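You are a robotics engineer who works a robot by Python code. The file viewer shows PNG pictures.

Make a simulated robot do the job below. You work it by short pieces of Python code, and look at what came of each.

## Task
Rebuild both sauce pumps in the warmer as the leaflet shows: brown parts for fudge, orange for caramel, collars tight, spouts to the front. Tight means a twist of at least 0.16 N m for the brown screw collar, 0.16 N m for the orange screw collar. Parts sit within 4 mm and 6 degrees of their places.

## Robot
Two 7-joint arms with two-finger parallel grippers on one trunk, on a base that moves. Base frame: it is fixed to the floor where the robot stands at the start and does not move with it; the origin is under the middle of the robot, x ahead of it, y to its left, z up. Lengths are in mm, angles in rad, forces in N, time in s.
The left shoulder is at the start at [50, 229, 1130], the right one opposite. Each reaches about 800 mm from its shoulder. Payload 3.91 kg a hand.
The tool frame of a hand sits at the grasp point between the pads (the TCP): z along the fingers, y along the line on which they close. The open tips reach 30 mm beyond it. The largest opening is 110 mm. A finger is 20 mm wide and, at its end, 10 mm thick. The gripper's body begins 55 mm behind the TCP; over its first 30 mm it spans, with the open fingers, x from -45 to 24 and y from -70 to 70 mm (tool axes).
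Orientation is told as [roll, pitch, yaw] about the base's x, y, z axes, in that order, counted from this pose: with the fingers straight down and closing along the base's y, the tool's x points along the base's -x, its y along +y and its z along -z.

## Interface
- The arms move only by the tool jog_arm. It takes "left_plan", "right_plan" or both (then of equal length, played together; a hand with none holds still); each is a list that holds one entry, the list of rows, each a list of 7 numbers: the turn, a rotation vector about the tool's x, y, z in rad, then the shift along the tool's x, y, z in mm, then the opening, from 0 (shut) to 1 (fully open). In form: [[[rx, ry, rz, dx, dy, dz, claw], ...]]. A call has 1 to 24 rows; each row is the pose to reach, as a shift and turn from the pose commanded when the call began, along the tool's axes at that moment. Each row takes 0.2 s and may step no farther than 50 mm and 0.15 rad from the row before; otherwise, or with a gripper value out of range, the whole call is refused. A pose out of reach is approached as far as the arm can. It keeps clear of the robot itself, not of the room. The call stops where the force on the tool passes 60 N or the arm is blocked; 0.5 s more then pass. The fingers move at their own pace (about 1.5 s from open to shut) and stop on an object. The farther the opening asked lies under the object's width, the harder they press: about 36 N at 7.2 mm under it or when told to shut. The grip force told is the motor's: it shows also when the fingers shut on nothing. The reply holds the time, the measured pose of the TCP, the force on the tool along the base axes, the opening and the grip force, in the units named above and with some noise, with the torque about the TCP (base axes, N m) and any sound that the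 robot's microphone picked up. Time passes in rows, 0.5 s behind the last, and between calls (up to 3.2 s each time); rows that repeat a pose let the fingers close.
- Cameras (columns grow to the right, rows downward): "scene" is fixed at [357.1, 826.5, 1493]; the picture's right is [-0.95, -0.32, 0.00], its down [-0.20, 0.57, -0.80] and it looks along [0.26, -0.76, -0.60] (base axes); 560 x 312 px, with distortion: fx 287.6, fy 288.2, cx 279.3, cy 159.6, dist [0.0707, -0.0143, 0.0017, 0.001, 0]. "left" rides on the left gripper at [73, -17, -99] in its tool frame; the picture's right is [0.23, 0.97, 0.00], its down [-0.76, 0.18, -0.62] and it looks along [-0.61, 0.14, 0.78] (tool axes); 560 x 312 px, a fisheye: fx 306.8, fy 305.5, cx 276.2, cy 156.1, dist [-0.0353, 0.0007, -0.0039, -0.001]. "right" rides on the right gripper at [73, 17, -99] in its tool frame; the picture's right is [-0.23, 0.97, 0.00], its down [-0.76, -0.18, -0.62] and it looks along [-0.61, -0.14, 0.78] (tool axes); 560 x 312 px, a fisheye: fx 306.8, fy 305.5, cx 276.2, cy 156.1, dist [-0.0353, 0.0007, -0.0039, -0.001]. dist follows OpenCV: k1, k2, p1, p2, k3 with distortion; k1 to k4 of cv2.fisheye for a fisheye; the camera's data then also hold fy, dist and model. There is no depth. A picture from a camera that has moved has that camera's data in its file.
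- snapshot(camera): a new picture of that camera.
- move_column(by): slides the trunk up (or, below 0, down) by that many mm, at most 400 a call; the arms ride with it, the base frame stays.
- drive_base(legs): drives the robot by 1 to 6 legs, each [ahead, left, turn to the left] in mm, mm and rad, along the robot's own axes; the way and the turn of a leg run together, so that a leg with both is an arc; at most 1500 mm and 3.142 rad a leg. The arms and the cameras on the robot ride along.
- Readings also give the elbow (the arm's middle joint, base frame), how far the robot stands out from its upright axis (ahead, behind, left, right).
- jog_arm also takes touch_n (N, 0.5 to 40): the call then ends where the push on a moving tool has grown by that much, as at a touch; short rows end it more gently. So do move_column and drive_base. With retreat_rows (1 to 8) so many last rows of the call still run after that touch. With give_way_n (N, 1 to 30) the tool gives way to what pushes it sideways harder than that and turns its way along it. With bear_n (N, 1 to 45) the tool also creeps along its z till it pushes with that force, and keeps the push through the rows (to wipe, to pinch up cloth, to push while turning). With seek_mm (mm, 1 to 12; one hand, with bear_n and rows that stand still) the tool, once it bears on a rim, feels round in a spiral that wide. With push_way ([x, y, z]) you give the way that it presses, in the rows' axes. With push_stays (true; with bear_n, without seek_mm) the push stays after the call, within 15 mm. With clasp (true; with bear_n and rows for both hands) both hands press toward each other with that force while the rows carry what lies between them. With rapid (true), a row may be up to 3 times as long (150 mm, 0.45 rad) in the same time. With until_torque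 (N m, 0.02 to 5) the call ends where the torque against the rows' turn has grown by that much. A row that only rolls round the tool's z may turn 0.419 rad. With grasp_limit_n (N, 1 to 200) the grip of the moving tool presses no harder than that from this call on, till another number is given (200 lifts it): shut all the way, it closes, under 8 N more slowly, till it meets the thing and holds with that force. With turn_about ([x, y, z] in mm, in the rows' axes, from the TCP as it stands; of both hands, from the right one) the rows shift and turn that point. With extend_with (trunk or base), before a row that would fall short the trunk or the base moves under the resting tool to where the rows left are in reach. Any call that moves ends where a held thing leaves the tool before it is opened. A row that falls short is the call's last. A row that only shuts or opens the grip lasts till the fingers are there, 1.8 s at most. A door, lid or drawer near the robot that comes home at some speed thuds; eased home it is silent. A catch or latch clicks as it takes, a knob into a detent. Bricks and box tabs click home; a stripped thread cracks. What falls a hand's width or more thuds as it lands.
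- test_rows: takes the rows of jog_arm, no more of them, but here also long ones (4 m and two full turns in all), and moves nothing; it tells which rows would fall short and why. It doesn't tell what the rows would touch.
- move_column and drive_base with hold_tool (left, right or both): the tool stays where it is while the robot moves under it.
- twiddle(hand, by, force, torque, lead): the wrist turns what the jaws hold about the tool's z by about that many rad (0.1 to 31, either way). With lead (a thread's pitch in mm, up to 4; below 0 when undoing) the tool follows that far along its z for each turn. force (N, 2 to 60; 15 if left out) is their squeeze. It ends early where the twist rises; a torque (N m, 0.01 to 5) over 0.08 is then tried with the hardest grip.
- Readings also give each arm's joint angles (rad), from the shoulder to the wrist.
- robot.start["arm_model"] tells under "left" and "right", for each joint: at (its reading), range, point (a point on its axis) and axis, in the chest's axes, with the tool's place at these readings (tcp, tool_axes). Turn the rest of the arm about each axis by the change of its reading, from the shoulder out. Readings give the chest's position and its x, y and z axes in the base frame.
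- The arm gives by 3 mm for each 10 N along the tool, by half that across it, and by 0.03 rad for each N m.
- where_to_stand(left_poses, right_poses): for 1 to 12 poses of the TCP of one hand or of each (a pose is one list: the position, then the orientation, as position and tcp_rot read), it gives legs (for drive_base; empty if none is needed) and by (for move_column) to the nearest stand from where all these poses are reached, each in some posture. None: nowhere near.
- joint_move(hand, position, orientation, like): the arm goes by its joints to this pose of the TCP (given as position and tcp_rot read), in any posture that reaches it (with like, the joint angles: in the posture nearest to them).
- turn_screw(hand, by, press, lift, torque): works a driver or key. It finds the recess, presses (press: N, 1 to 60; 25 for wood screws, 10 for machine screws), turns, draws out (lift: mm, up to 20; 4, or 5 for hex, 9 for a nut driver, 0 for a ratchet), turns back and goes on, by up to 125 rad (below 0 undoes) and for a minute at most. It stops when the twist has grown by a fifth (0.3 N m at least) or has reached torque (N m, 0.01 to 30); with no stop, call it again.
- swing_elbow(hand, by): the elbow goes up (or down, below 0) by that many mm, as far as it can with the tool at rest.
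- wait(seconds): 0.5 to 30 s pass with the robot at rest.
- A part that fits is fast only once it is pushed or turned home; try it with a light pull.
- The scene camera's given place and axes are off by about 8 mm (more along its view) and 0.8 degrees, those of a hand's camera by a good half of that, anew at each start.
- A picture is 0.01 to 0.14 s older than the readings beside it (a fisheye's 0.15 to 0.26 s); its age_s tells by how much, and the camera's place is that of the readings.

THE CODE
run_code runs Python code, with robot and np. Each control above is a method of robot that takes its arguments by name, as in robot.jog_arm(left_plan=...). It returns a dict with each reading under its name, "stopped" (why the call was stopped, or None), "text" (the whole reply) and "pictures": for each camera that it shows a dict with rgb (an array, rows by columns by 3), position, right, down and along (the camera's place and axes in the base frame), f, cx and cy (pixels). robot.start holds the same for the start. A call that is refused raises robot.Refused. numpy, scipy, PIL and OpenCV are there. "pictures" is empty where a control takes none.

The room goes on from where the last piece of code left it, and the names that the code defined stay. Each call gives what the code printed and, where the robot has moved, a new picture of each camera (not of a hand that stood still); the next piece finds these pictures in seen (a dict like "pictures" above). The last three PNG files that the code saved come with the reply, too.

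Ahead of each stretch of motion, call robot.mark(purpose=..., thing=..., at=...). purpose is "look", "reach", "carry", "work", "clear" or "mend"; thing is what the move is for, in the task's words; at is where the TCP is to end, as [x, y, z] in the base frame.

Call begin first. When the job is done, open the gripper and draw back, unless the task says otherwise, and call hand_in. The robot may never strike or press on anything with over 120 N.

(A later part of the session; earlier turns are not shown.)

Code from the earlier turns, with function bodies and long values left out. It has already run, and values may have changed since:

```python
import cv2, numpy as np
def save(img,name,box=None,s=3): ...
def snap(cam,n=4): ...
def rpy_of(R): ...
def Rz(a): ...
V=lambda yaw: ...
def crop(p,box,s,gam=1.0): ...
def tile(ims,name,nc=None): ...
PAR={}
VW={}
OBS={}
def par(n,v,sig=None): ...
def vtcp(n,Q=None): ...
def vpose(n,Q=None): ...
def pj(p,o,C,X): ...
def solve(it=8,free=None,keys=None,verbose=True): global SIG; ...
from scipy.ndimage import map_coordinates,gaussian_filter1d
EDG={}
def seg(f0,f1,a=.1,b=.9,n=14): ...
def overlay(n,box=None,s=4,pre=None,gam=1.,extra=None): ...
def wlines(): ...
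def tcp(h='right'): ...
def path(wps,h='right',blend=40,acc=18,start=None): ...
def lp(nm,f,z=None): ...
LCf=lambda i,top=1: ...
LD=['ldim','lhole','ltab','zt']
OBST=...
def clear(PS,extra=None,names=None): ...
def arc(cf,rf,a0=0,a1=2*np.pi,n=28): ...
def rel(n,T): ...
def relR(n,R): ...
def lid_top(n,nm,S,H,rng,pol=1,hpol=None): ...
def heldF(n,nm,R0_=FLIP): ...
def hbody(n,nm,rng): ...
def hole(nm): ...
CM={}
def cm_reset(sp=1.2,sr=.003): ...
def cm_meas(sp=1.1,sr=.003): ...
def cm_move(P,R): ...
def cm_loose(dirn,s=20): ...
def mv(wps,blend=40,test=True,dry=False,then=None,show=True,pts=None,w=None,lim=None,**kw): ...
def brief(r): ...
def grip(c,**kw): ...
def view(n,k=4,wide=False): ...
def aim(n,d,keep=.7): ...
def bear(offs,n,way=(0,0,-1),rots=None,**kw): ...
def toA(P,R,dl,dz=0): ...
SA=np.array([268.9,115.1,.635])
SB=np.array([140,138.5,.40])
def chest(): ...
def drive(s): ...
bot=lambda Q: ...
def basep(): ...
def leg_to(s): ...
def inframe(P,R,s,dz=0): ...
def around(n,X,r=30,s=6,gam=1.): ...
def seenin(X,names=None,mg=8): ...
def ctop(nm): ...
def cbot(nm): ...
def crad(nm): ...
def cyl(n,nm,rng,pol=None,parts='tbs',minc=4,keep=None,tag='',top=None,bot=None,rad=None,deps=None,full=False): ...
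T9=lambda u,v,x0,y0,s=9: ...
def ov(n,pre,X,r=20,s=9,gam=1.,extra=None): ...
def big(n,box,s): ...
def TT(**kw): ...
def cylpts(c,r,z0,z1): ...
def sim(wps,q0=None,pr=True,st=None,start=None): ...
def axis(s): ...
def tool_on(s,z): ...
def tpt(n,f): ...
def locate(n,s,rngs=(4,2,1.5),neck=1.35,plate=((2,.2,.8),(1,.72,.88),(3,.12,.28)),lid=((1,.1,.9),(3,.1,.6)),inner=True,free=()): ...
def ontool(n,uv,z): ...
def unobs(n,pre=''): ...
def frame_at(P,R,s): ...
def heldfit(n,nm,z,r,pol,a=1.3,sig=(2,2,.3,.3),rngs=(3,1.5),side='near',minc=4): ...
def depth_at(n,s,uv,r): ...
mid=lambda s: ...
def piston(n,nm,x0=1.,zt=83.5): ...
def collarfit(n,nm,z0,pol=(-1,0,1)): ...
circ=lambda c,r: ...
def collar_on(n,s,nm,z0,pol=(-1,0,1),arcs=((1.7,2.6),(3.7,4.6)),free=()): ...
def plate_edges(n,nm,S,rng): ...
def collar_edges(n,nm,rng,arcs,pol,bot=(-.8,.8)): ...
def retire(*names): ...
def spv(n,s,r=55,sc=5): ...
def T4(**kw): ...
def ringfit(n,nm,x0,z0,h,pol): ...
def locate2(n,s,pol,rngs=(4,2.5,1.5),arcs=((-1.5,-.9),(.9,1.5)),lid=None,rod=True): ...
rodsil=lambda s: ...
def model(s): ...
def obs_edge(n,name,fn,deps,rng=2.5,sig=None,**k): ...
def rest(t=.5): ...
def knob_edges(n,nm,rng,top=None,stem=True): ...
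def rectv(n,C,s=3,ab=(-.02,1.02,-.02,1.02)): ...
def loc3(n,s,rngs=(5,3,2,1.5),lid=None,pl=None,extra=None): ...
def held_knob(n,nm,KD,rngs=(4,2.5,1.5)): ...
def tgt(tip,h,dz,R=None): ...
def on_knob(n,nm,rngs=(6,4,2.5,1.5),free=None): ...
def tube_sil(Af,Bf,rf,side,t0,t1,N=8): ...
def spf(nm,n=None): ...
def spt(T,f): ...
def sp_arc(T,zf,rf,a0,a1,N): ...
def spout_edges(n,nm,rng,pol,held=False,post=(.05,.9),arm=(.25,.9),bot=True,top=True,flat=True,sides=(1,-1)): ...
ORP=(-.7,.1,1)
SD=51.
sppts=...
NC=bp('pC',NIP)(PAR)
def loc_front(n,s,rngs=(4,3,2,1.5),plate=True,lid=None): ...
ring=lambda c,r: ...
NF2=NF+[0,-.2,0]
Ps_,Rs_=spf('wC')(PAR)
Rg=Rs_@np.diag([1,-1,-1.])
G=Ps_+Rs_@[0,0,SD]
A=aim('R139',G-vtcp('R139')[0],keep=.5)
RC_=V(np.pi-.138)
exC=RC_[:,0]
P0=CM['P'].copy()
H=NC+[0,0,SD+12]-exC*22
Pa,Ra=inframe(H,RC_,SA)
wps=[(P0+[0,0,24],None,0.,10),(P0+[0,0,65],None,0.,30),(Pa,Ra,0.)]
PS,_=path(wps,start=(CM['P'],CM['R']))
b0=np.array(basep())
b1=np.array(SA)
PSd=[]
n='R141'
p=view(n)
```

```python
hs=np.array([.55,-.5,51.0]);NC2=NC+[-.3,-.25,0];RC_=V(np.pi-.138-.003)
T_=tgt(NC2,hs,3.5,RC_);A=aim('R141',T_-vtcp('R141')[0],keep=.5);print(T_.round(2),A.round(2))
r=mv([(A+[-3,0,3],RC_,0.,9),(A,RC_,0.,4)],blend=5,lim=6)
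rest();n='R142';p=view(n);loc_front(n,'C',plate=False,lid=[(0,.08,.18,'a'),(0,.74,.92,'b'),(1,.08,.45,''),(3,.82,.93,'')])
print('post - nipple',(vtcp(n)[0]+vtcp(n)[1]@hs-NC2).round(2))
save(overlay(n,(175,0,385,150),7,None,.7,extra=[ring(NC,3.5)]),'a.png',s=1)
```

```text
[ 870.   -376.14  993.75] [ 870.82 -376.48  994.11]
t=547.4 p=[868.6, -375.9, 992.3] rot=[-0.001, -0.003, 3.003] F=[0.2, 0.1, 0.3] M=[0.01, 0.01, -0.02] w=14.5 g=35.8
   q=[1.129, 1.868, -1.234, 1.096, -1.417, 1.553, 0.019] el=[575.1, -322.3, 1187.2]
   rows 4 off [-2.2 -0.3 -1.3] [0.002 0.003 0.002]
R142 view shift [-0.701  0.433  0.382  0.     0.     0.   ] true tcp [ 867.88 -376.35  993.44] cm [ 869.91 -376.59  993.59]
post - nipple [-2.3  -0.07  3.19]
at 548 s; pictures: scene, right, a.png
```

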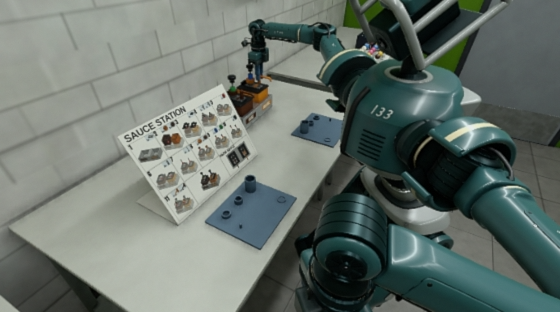

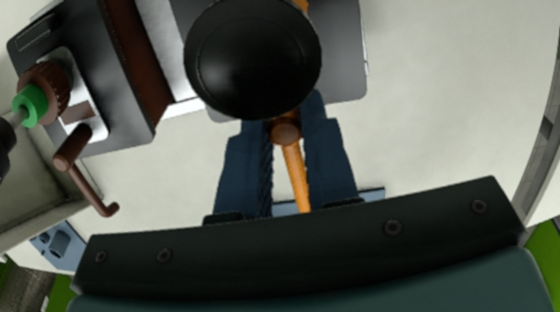

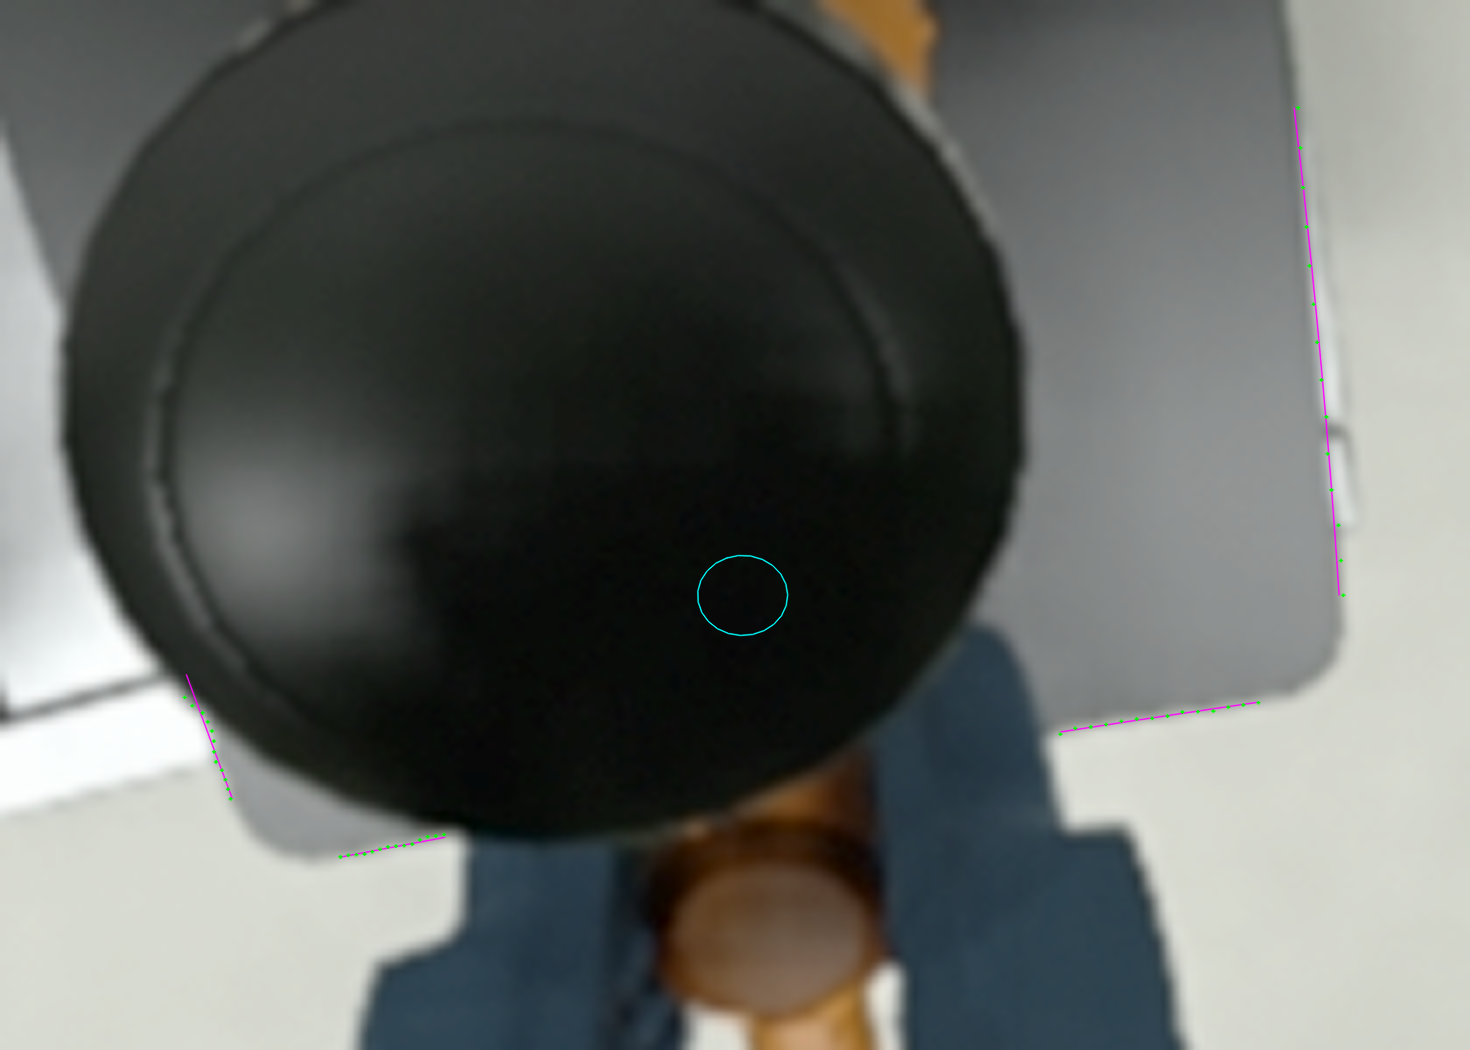

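```python
n='R142';e=vtcp(n)[0]+vtcp(n)[1]@hs-NC2
A=aim(n,[-e[0],-e[1],-.5],keep=.95);print(A.round(2),CM['P'].round(2))
r=mv([(A,None,0.,3)])
rest();n='R143';p=view(n);loc_front(n,'C',plate=False,lid=[(0,.08,.16,'a'),(0,.74,.92,'b'),(1,.08,.45,''),(3,.86,.94,'')])
print('post - nipple',(vtcp(n)[0]+vtcp(n)[1]@hs-NC2).round(2))
save(overlay(n,(175,0,385,150),5,None,.7,extra=[ring(NC,3.5)]),'a.png',s=1)
```

```text
[ 872.11 -376.5   993.08] [ 869.91 -376.59  993.59]
t=548.7 p=[870.3, -375.0, 991.6] rot=[-0.001, -0.003, 3.001] F=[0.6, -0.9, 0.2] M=[0.04, 0.0, 0.0] w=14.5 g=36.0
   q=[1.127, 1.861, -1.232, 1.089, -1.419, 1.553, 0.019] el=[575.8, -320.5, 1184.7]
   rows 2 off [-1.7  0.5 -1.1] [0.001 0.002 0.   ]
R143 view shift [-0.669  0.286  0.087  0.     0.     0.   ] true tcp [ 869.77 -375.55  992.22] cm [ 871.61 -376.33  992.72]
post - nipple [-0.38  0.69  1.97]
at 549 s; pictures: scene, a.png
```

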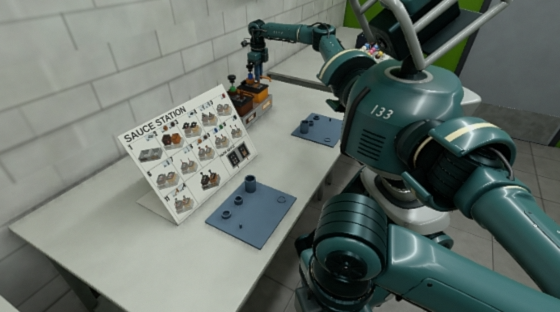

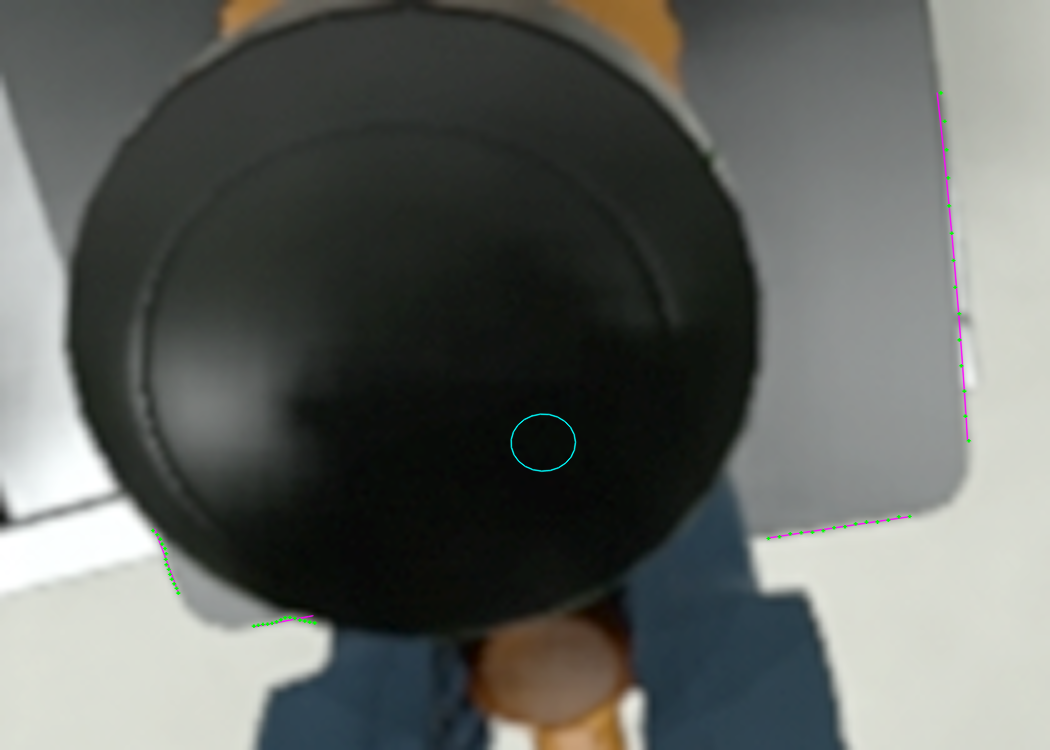

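```python
n='R143';e=vtcp(n)[0]+vtcp(n)[1]@hs-NC2
A=aim(n,[-e[0]*.8,-e[1],-1.],keep=.9);print(A.round(2),CM['P'].round(2))
r=mv([(A,None,0.,3),(A+[0,0,-18],None,0.,4)],blend=1,touch_n=3)
r=rest();print(r.get('right_mean force'),tcp()[0]);n='R144';p=view(n)
print('post - nipple (readings)',(vtcp(n)[0]+[-.6,.4,0]+vtcp(n)[1]@hs-NC2).round(2))
S_=snap('scene',6);tile([crop(p,(160,0,400,200),4,.7),crop(S_,(220,55,280,115),14)],'a.png')
```

```text
[ 871.73 -376.94  991.67] [ 871.61 -376.33  992.72]
t=550.4 p=[870.9, -377.5, 988.6] rot=[-0.001, -0.003, 3.003] F=[0.8, -0.4, 0.0] M=[0.02, 0.03, -0.01] w=14.5 g=36.0
   q=[1.124, 1.859, -1.244, 1.084, -1.412, 1.541, 0.014] el=[575.1, -323.5, 1184.5] 
   STOP: stopped in row 3 (right hand): the force on the tool changed by as much as was asked; the commanded pose now l
   rows 6 off [-1.  -0.8  0. ] [0.001 0.002 0.001]
[-0.27, 0.22, 0.06] [ 870.77855189 -377.82135958  988.49797276]
post - nipple (readings) [-0.13 -1.18 -1.56]
at 551 s; pictures: scene, right, a.png
```

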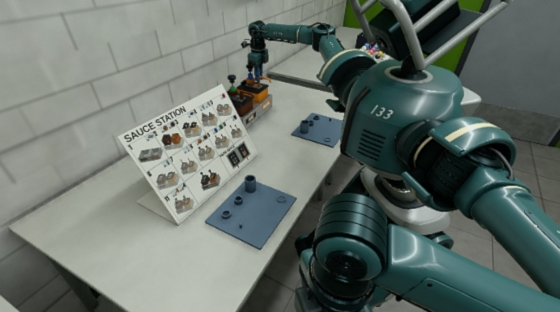

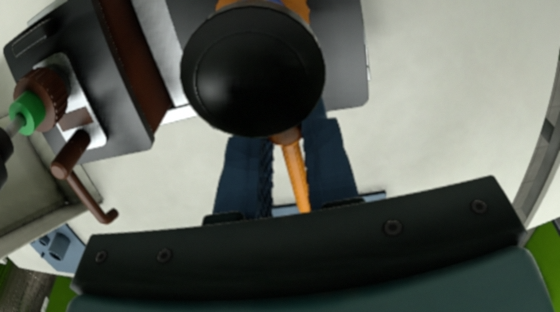

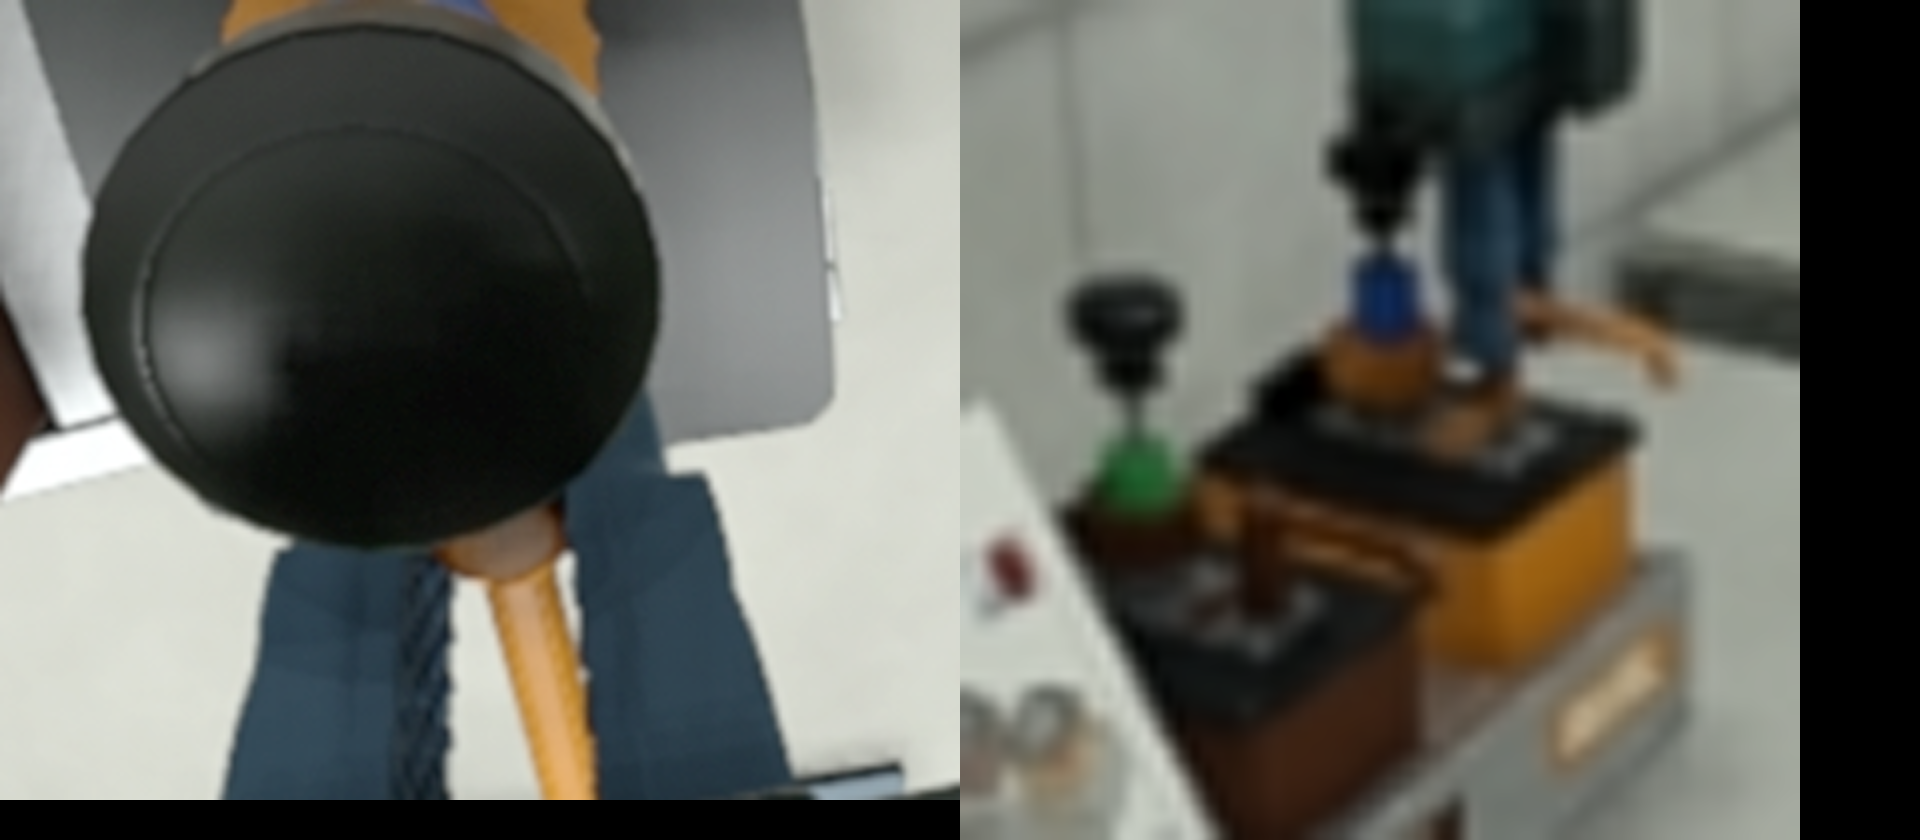

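```python
n='R144'
loc_front(n,'C',plate=False,lid=[(0,.08,.13,'a'),(0,.76,.92,'b'),(1,.08,.45,''),(3,.89,.94,'')])
print('post - nipple',(vtcp(n)[0]+vtcp(n)[1]@hs-NC2).round(2))
# the knob as a second landmark
def kn_close(n,nm,free):
    t=ctop(nm)
    for rng in (6,4,2.5,1.5):
        obs_edge(n,nm+'fa',arc(t,crad(nm),1.5,2.6,12),[nm],rng,pol=1,minc=5,wt=6);obs_edge(n,nm+'fb',arc(t,crad(nm),3.7,4.8,12),[nm],rng,pol=1,minc=5,wt=6)
        solve(free=free,verbose=False,keys=lambda k:k[0]==n and k[1].startswith(nm))
for m_ in ('R141','R142','R143','R144'):
    par('uX',[914.44,-382.62,1017.0,17.83,9.7],[3,3,3,.02,.01]);kn_close(m_,'uX',['uX'])
    print(m_,PAR['uX'].round(2),SIG['uX'][:3].round(2),'tcp',vtcp(m_)[0].round(2),'tcp-knob',(vtcp(m_)[0]-PAR['uX'][:3]).round(2))
    if m_=='R144': im_=overlay(m_,(170,0,385,150),7,None,.7)
    for k_ in [k for k in list(OBS) if k[1].startswith('uX')]: OBS.pop(k_);EDG.pop(k_,None)
save(im_,'a.png',s=1)
```

```text
R144 view shift [-0.77   1.044 -0.799  0.     0.     0.   ] true tcp [ 869.86 -376.76  987.9 ] cm [ 871.38 -377.25  988.51]
post - nipple [-0.32 -0.52 -2.36]
R141 [ 915.01 -382.91 1017.72   17.83    9.7 ] [0.65 0.51 2.3 ] tcp [ 848.36 -374.37 1000.65] tcp-knob [-66.64   8.54 -17.07]
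R142 [ 915.01 -383.1  1017.85   17.83    9.7 ] [0.17 0.12 0.26] tcp [ 867.88 -376.35  993.44] tcp-knob [-47.13   6.76 -24.4 ]
R143 [ 914.96 -383.09 1017.89   17.83    9.7 ] [0.17 0.1  0.23] tcp [ 869.77 -375.55  992.22] tcp-knob [-45.19   7.54 -25.66]
R144 [ 914.61 -382.97 1017.35   17.83    9.7 ] [0.16 0.11 0.22] tcp [ 869.86 -376.76  987.9 ] tcp-knob [-44.75   6.2  -29.45]
at 551 s; pictures: a.png
```

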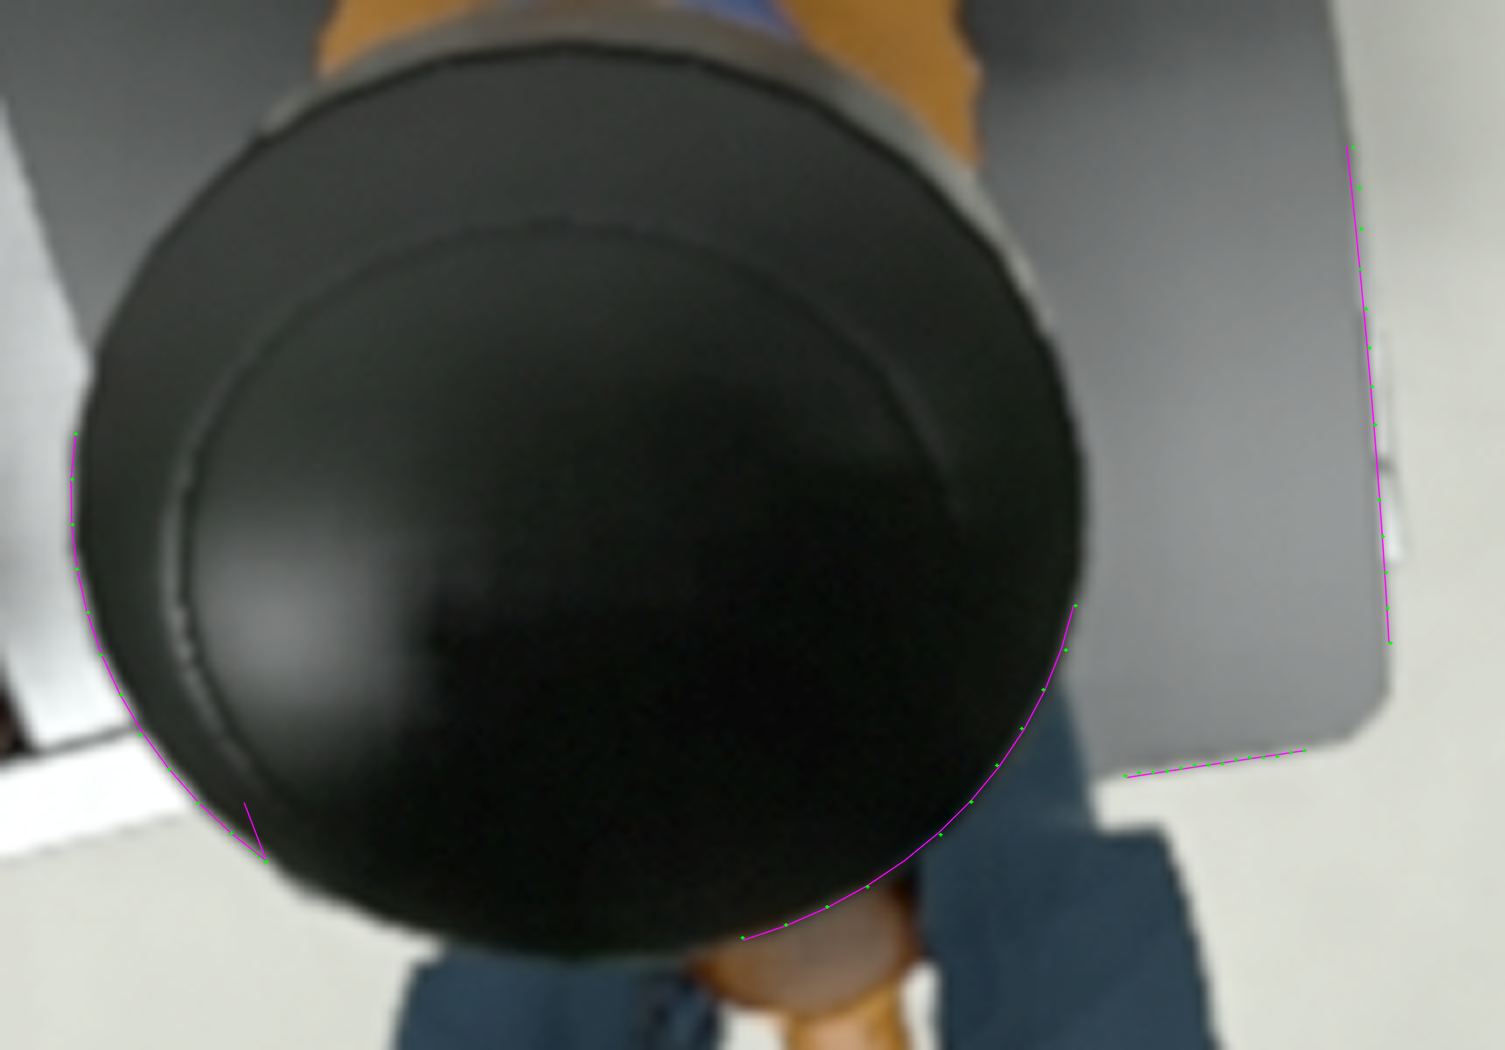

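```python
A=CM['P']+[0,.6,-.4]
r=mv([(A,None,0.,2),(A+[0,0,-15],None,0.,3.5)],blend=1,touch_n=5)
r=rest();print(r.get('right_mean force'),tcp()[0]);n='R145';p=view(n)
print('post - nipple (readings)',(vtcp(n)[0]+[-.7,.7,-.2]+vtcp(n)[1]@hs-NC2).round(2))
S_=snap('scene',6);tile([crop(p,(160,0,400,200),4,.7),crop(S_,(220,55,280,115),14)],'a.png')
```

```text
t=552.9 p=[868.8, -377.2, 976.5] rot=[0.0, -0.003, 3.001] F=[0.5, 0.0, -0.2] M=[-0.01, 0.01, -0.01] w=14.5 g=35.5
   q=[1.119, 1.862, -1.286, 1.1, -1.389, 1.497, 0.019] el=[575.8, -321.2, 1185.6] 
   STOP: stopped in row 6 (right hand): the force on the tool changed by as much as was asked; the commanded pose now l 
   heard: snap
   rows 6 off [-1.9 -0.2  0. ] [-0.     0.001  0.001]
[-0.09, -0.2, 0.41] [ 869.47242139 -376.8456481   976.28827059]
post - nipple (readings) [ -1.36   0.26 -14.17]
at 553 s; pictures: scene, right, a.png
```

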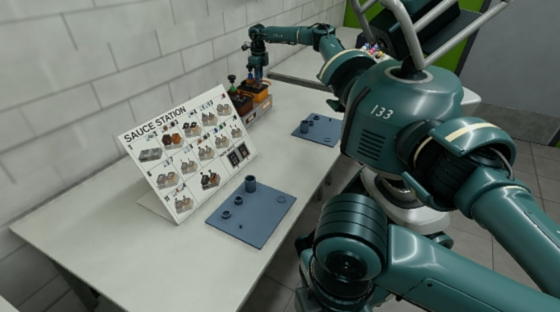

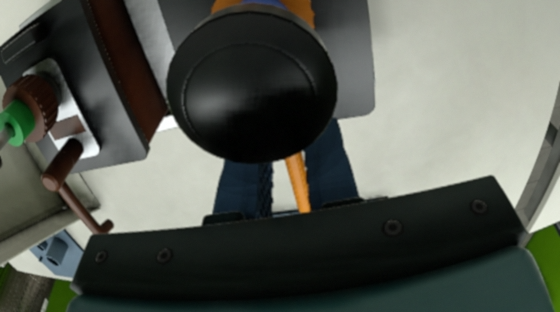

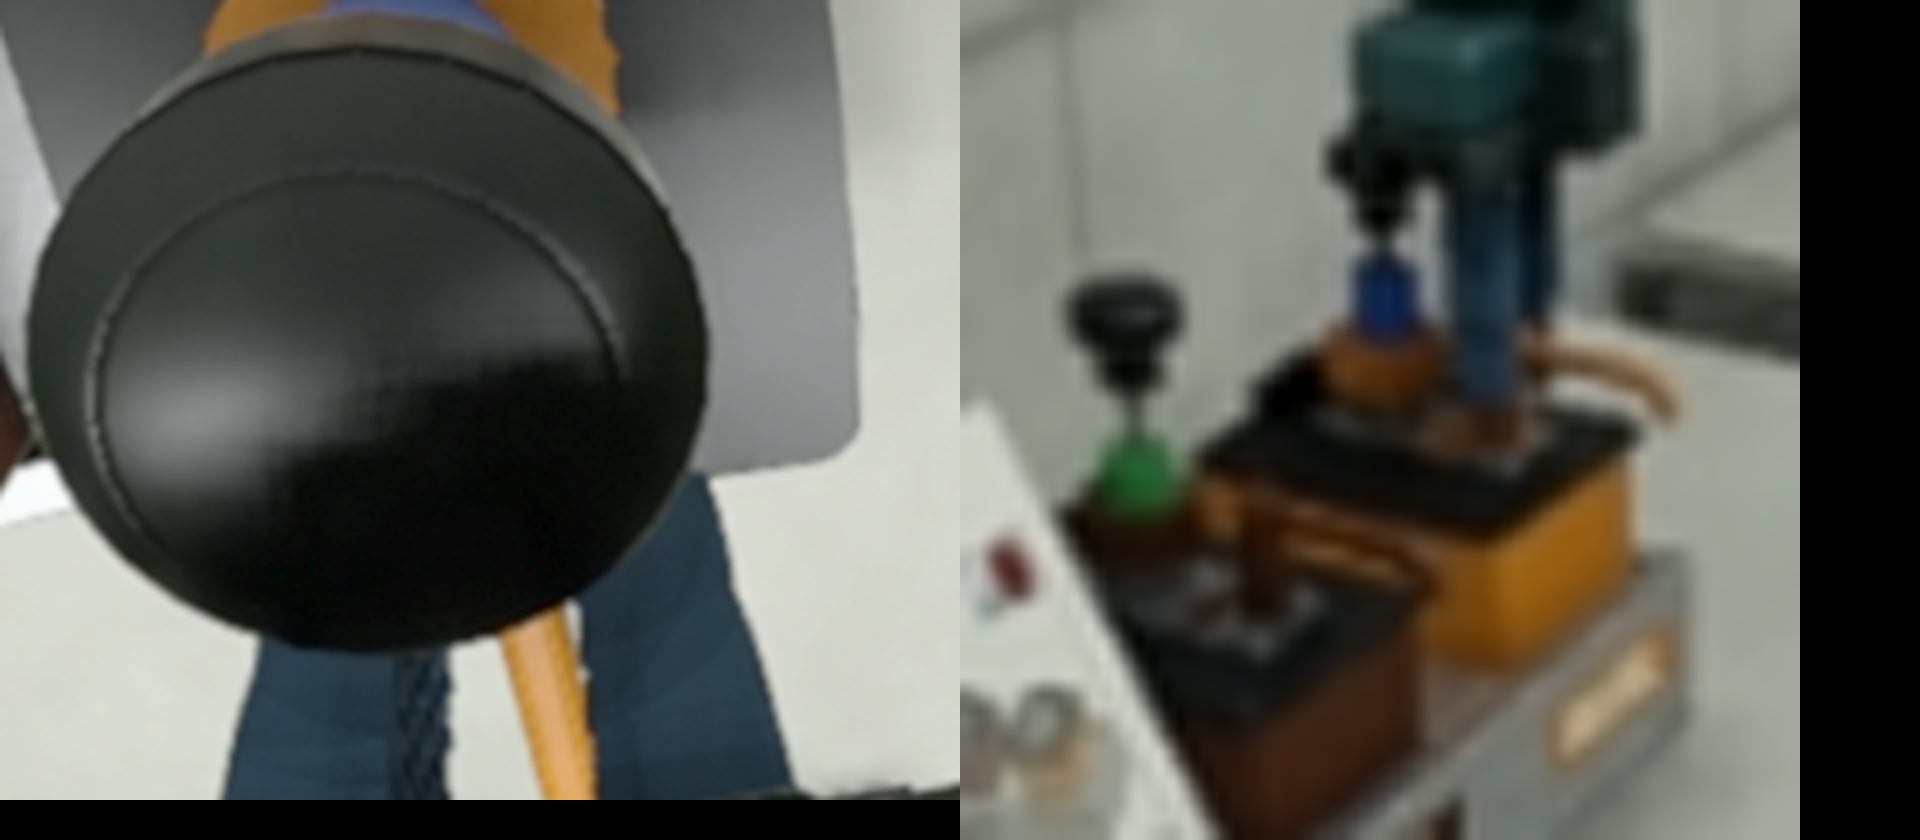

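```python
def dens(L,N=25): 
    L=np.array(L);return np.concatenate([np.linspace(L[i],L[i+1],N) for i in range(len(L)-1)])
WX=[dens(l) for l in wlines()]
save(overlay('R122',(60,0,380,160),6,'zz',.8,extra=WX),'a.png',s=1)
save(overlay('R129',(190,0,510,160),6,'zz',.8,extra=WX),'b.png',s=1)
save(overlay('R141',(60,0,380,160),6,'zz',.8,extra=WX),'c.png',s=1)
```

```text
at 553 s; pictures: a.png, b.png, c.png
```

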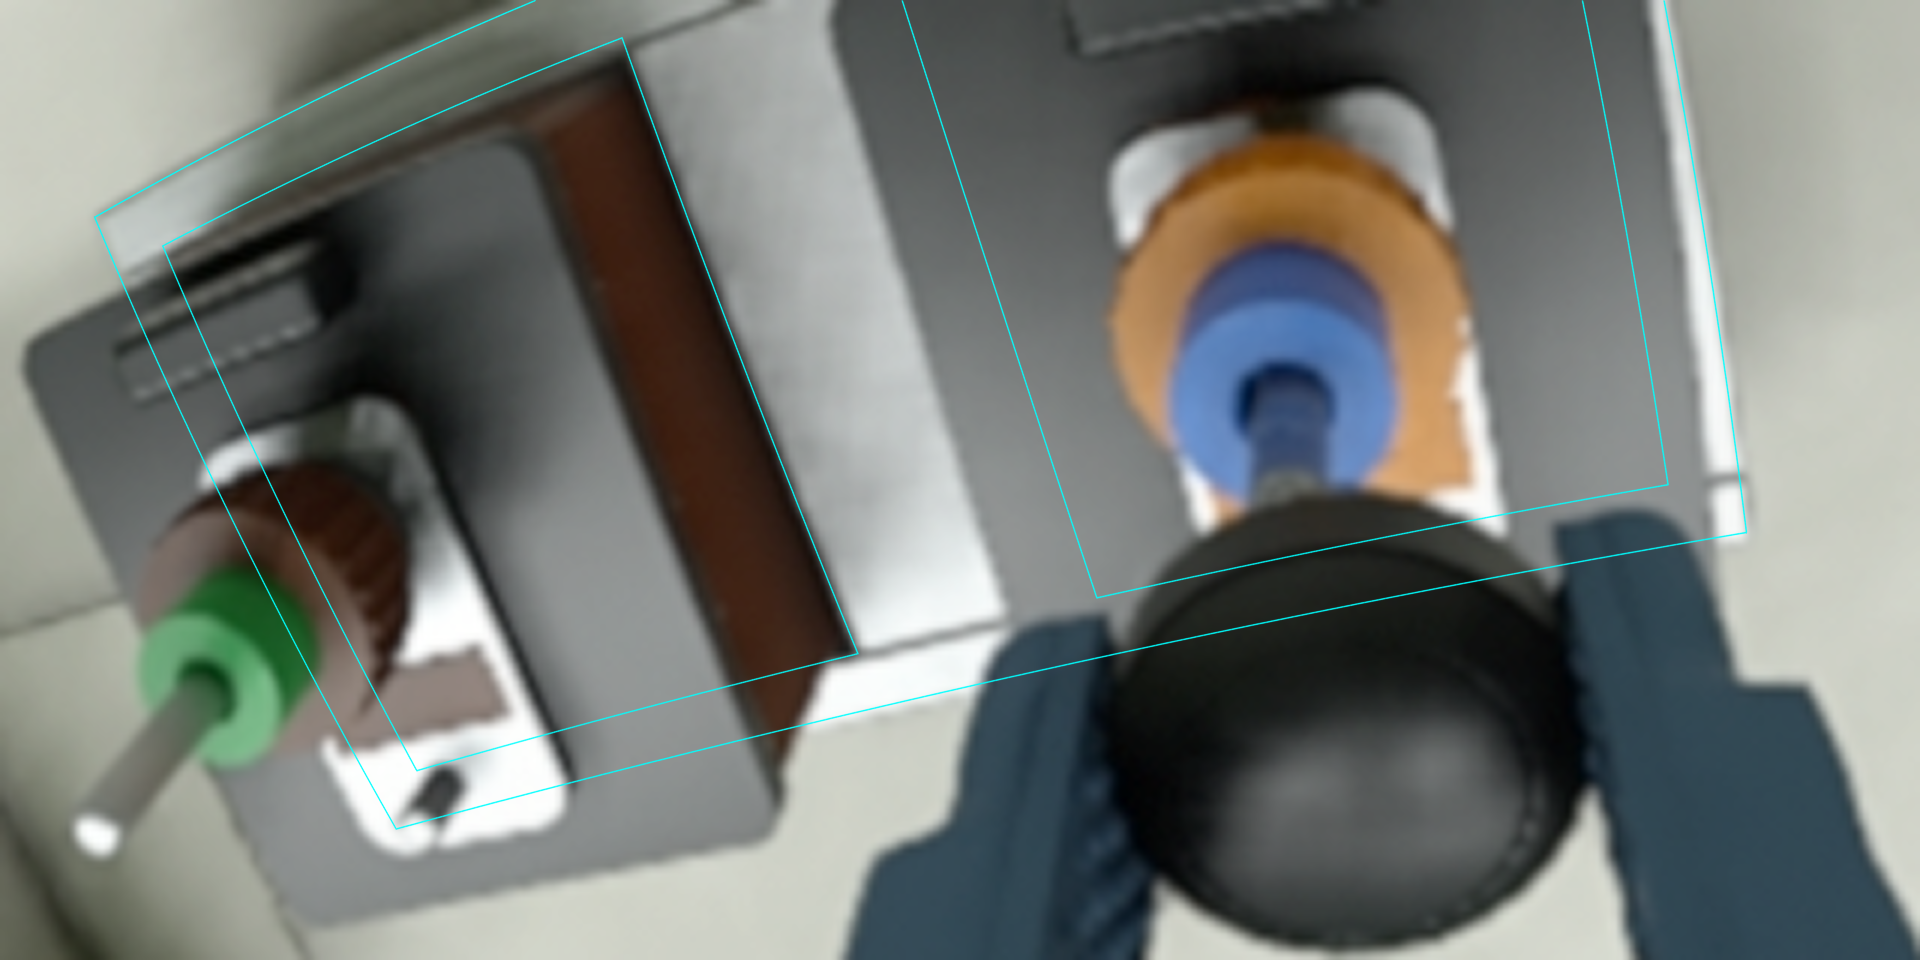

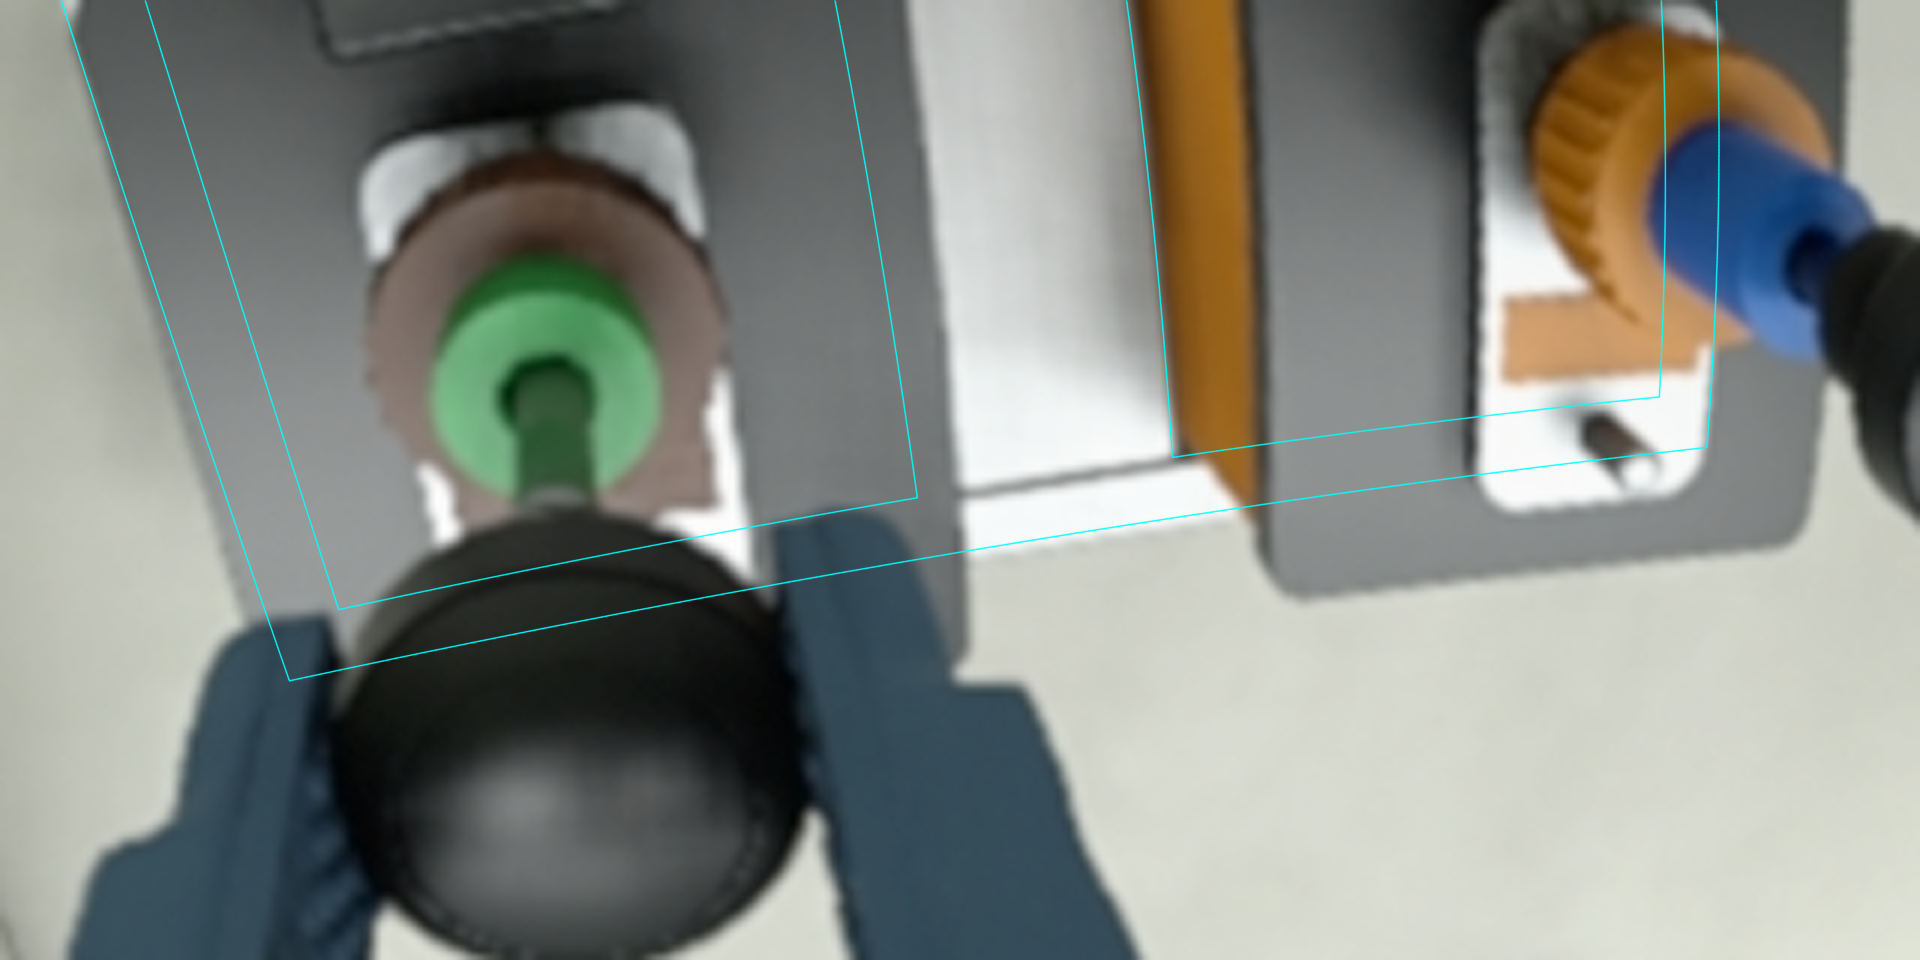

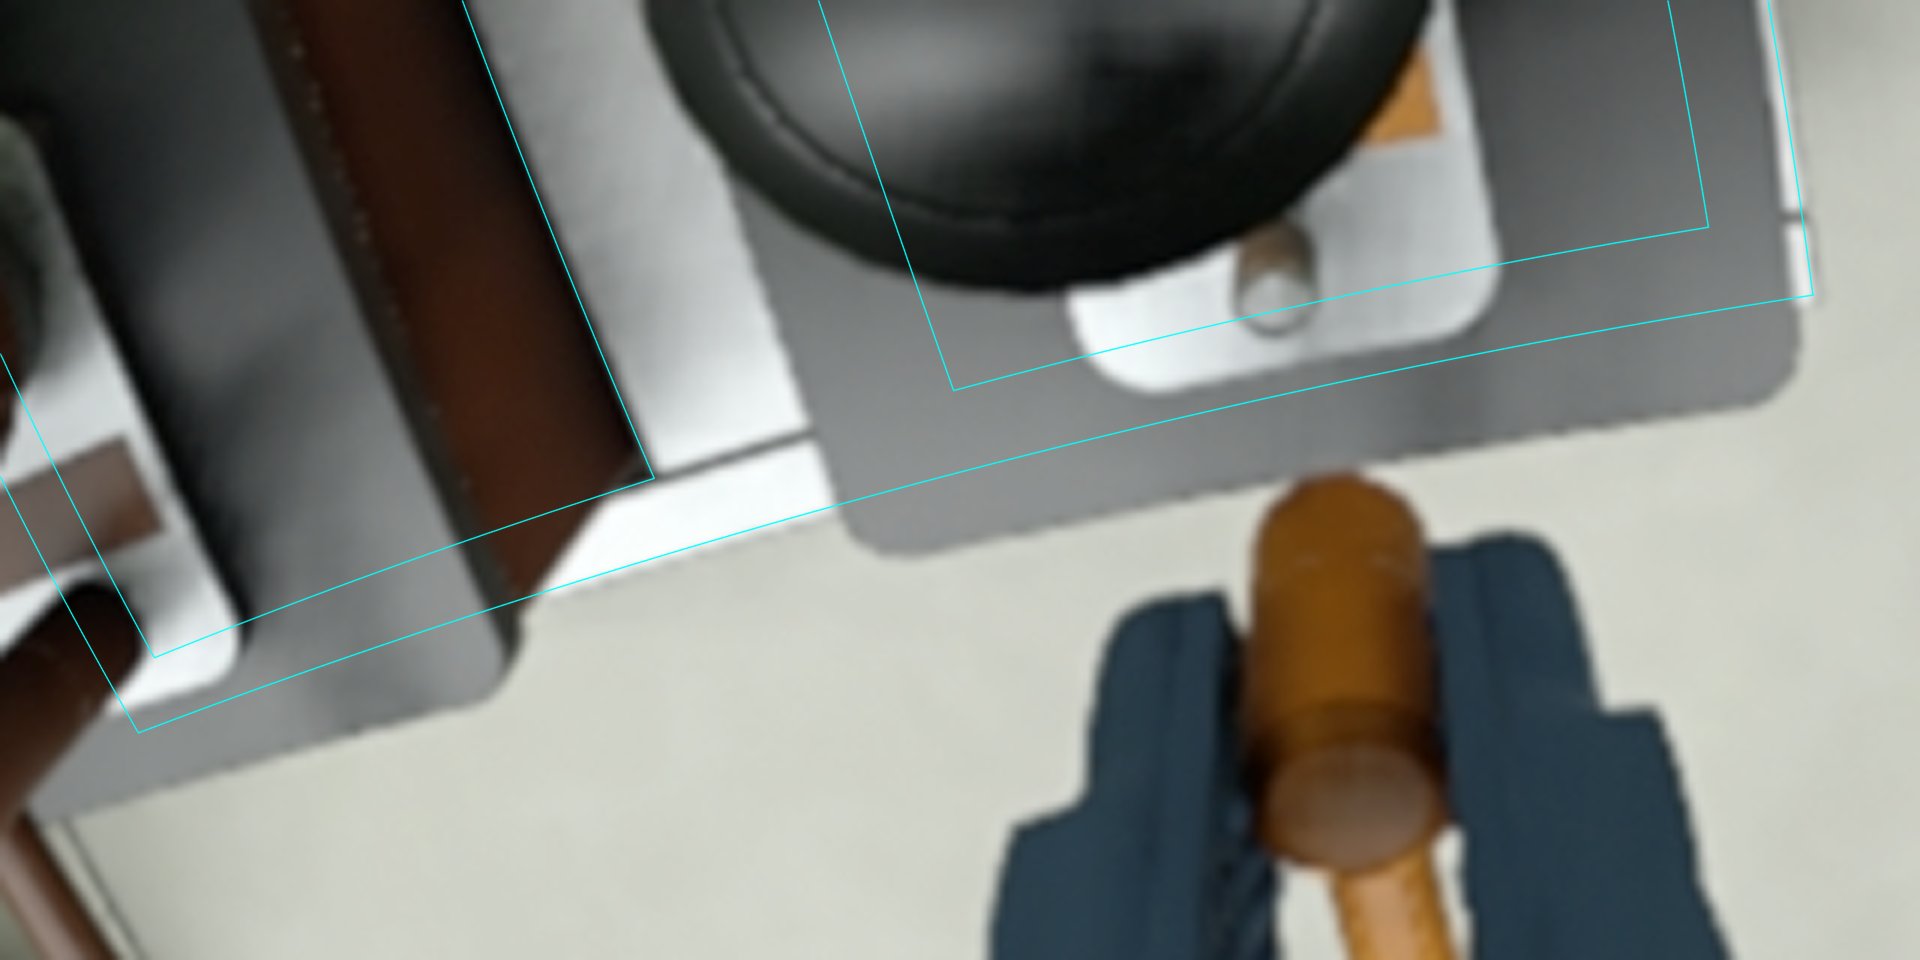

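```python
par('wm2',PAR['wm'],[3,3,.02]);par('wd2',[73.56,139.1,866.8,61.5,23.3],[1,.5,1.,1,.7])
W2=lambda f:(lambda Q:np.r_[Q['wm2'][:2],Q['wd2'][2]]+Rz(Q['wm2'][2])@np.r_[f(Q['wd2']),0])
def obs_ridge(n,name,fn,deps,rng=2.5,sig=.3,wt=5,minc=8):
    p=VW[n]['p'];o,C=vpose(n);uv=pj(p,o,C,fn(PAR,o));t=np.gradient(uv,axis=0);t/=np.linalg.norm(t,axis=1)[:,None];nr=np.stack([-t[:,1],t[:,0]],1)
    s=np.arange(-rng-3,rng+3.01,.125);G_=uv[:,None]+nr[:,None]*s[None,:,None]
    I=map_coordinates(p['rgb'].astype(float).mean(2),[G_[...,1],G_[...,0]],order=3,mode='nearest')
    g=gaussian_filter1d(I,6,axis=1,order=2)*64;g[:,np.abs(s)>rng]=0;j=g.argmax(1)
    ok=(g[np.arange(len(j)),j]>minc)&(uv[:,1]>3)&(uv[:,0]>3)&(uv[:,0]<556)
    if ok.sum()<3: OBS.pop((n,name),None);EDG.pop((n,name),None);return
    m=(uv+nr*s[j][:,None])[ok];nr=nr[ok];k=np.sqrt(min(1,wt/ok.sum()))
    def fr(Q):
        o,C=vpose(n,Q);r=((pj(p,o,C,fn(Q,o)[ok])-m)*nr).sum(1)/sig
        return k*np.sign(r)*np.sqrt(np.log1p(r*r/4)*4)
    OBS[(n,name)]=(VW[n]['deps']+deps,fr);EDG[(n,name)]=(fn,m)
DW=['wm2','wd2']
def warm_edges(n,s,rng,back=False,right=False):
    y0,y1=(20,0) if s=='C' else (5,-20)
    obs_ridge(n,'WMfs',seg(W2(lambda d:[-d[3],y0]),W2(lambda d:[-d[3],y1]),0,1,10),DW,rng)
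    obs_edge(n,'WMfo',seg(W2(lambda d:[-d[0],y0]),W2(lambda d:[-d[0],y1]),0,1,10),DW,rng,pol=-1,minc=3)
    if back:
        obs_ridge(n,'WMbs',seg(W2(lambda d:[d[3],2]),W2(lambda d:[d[3],20]),0,1,10),DW,rng,minc=4)
        obs_edge(n,'WMbo',seg(W2(lambda d:[d[0],70]),W2(lambda d:[d[0],130]),0,1,10),DW,rng,minc=3)
    if s=='C': obs_edge(n,'WMi',seg(W2(lambda d:[-55,d[4]]),W2(lambda d:[50,d[4]]),0,1,12),DW,rng,pol=1,minc=5)
    else: obs_edge(n,'WMi',seg(W2(lambda d:[30,-d[4]]),W2(lambda d:[-55,-d[4]]),0,1,12),DW,rng,pol=1,minc=5)
    if right:
        obs_edge(n,'WMr',seg(W2(lambda d:[-70,-d[1]]),W2(lambda d:[10,-d[1]]),0,1,12),DW,rng,pol=-1,minc=3)
def other_lid(n,s,rng):
    o='F' if s=='C' else 'C'
    if o=='F': L=[(0,.55,.9,'x'),(2,.15,.35,'x'),(2,.7,.85,'y')]
    else: L=[(0,.15,.85,'x')]
    for i,a,b,t in L: obs_edge(n,'l%ss%d%s'%(o,i,t),seg(lp('l'+o,LCf(i)),lp('l'+o,LCf((i+1)%4)),a,b),['l'+o]+LD,rng,pol=1)
VS=[('R119','C',1,1),('R122','C',1,1),('R123','C',1,1),('R125','C',1,0),('R141','C',0,1),('R129','F',0,0),('R130','F',0,0),('R132','F',0,0),('R135','F',0,0)]
bk={k:PAR[k].copy() for k in ['v_'+v[0] for v in VS]+['lF','lC','pF','pC']}
for rng in (3,2,1.5):
    for n_,s_,b_,r_ in VS: warm_edges(n_,s_,rng,b_,r_)
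    solve(free=['wm2','wd2'],verbose=False,keys=lambda k:k[1].startswith('WM'))
print(PAR['wm2'].round(3),SIG['wm2'].round(3),PAR['wd2'].round(2),SIG['wd2'].round(2))
def inw(P): return Rz(-PAR['wm2'][2])[:2,:2]@(np.array(P[:2])-PAR['wm2'][:2])
for s_,sg_,N_ in (('F',1,NF2),('C',-1,NC2)):
    y=sg_*74.8
    print(s_,'lid',(inw(PAR['l'+s_])-[0,y]).round(1),'body',(inw(PAR['p'+s_])-[12,y]).round(1),'knob',(inw(PAR['u'+s_])-[12,y]).round(1),'nipple',(inw(N_)-[12-45.6,y]).round(1),'yaws',np.degrees([PAR['l'+s_][2]-PAR['wm2'][2],PAR['p'+s_][2]-PAR['wm2'][2]]).round(1))
save(overlay('R122',(60,0,380,160),6,'WM',.8),'a.png',s=1);save(overlay('R129',(190,0,510,160),6,'WM',.8),'b.png',s=1)
```

```text
[ 9.14395e+02 -3.05420e+02 -1.34000e-01] [0.121 0.073 0.001] [ 73.45 139.18 867.24  61.    22.98] [0.13 0.14 0.43 0.1  0.17]
F lid [-1.4  0.3] body [-1.9 -0.4] knob [-3.7 -1.1] nipple [-1.9  1.2] yaws [-1.7 -2.2]
C lid [ 0.2 -0.5] body [-0.2 -1.2] knob [-1.7 -1.7] nipple [-0.4 -0.7] yaws [-1.4 -1. ]
at 553 s; pictures: a.png, b.png
```

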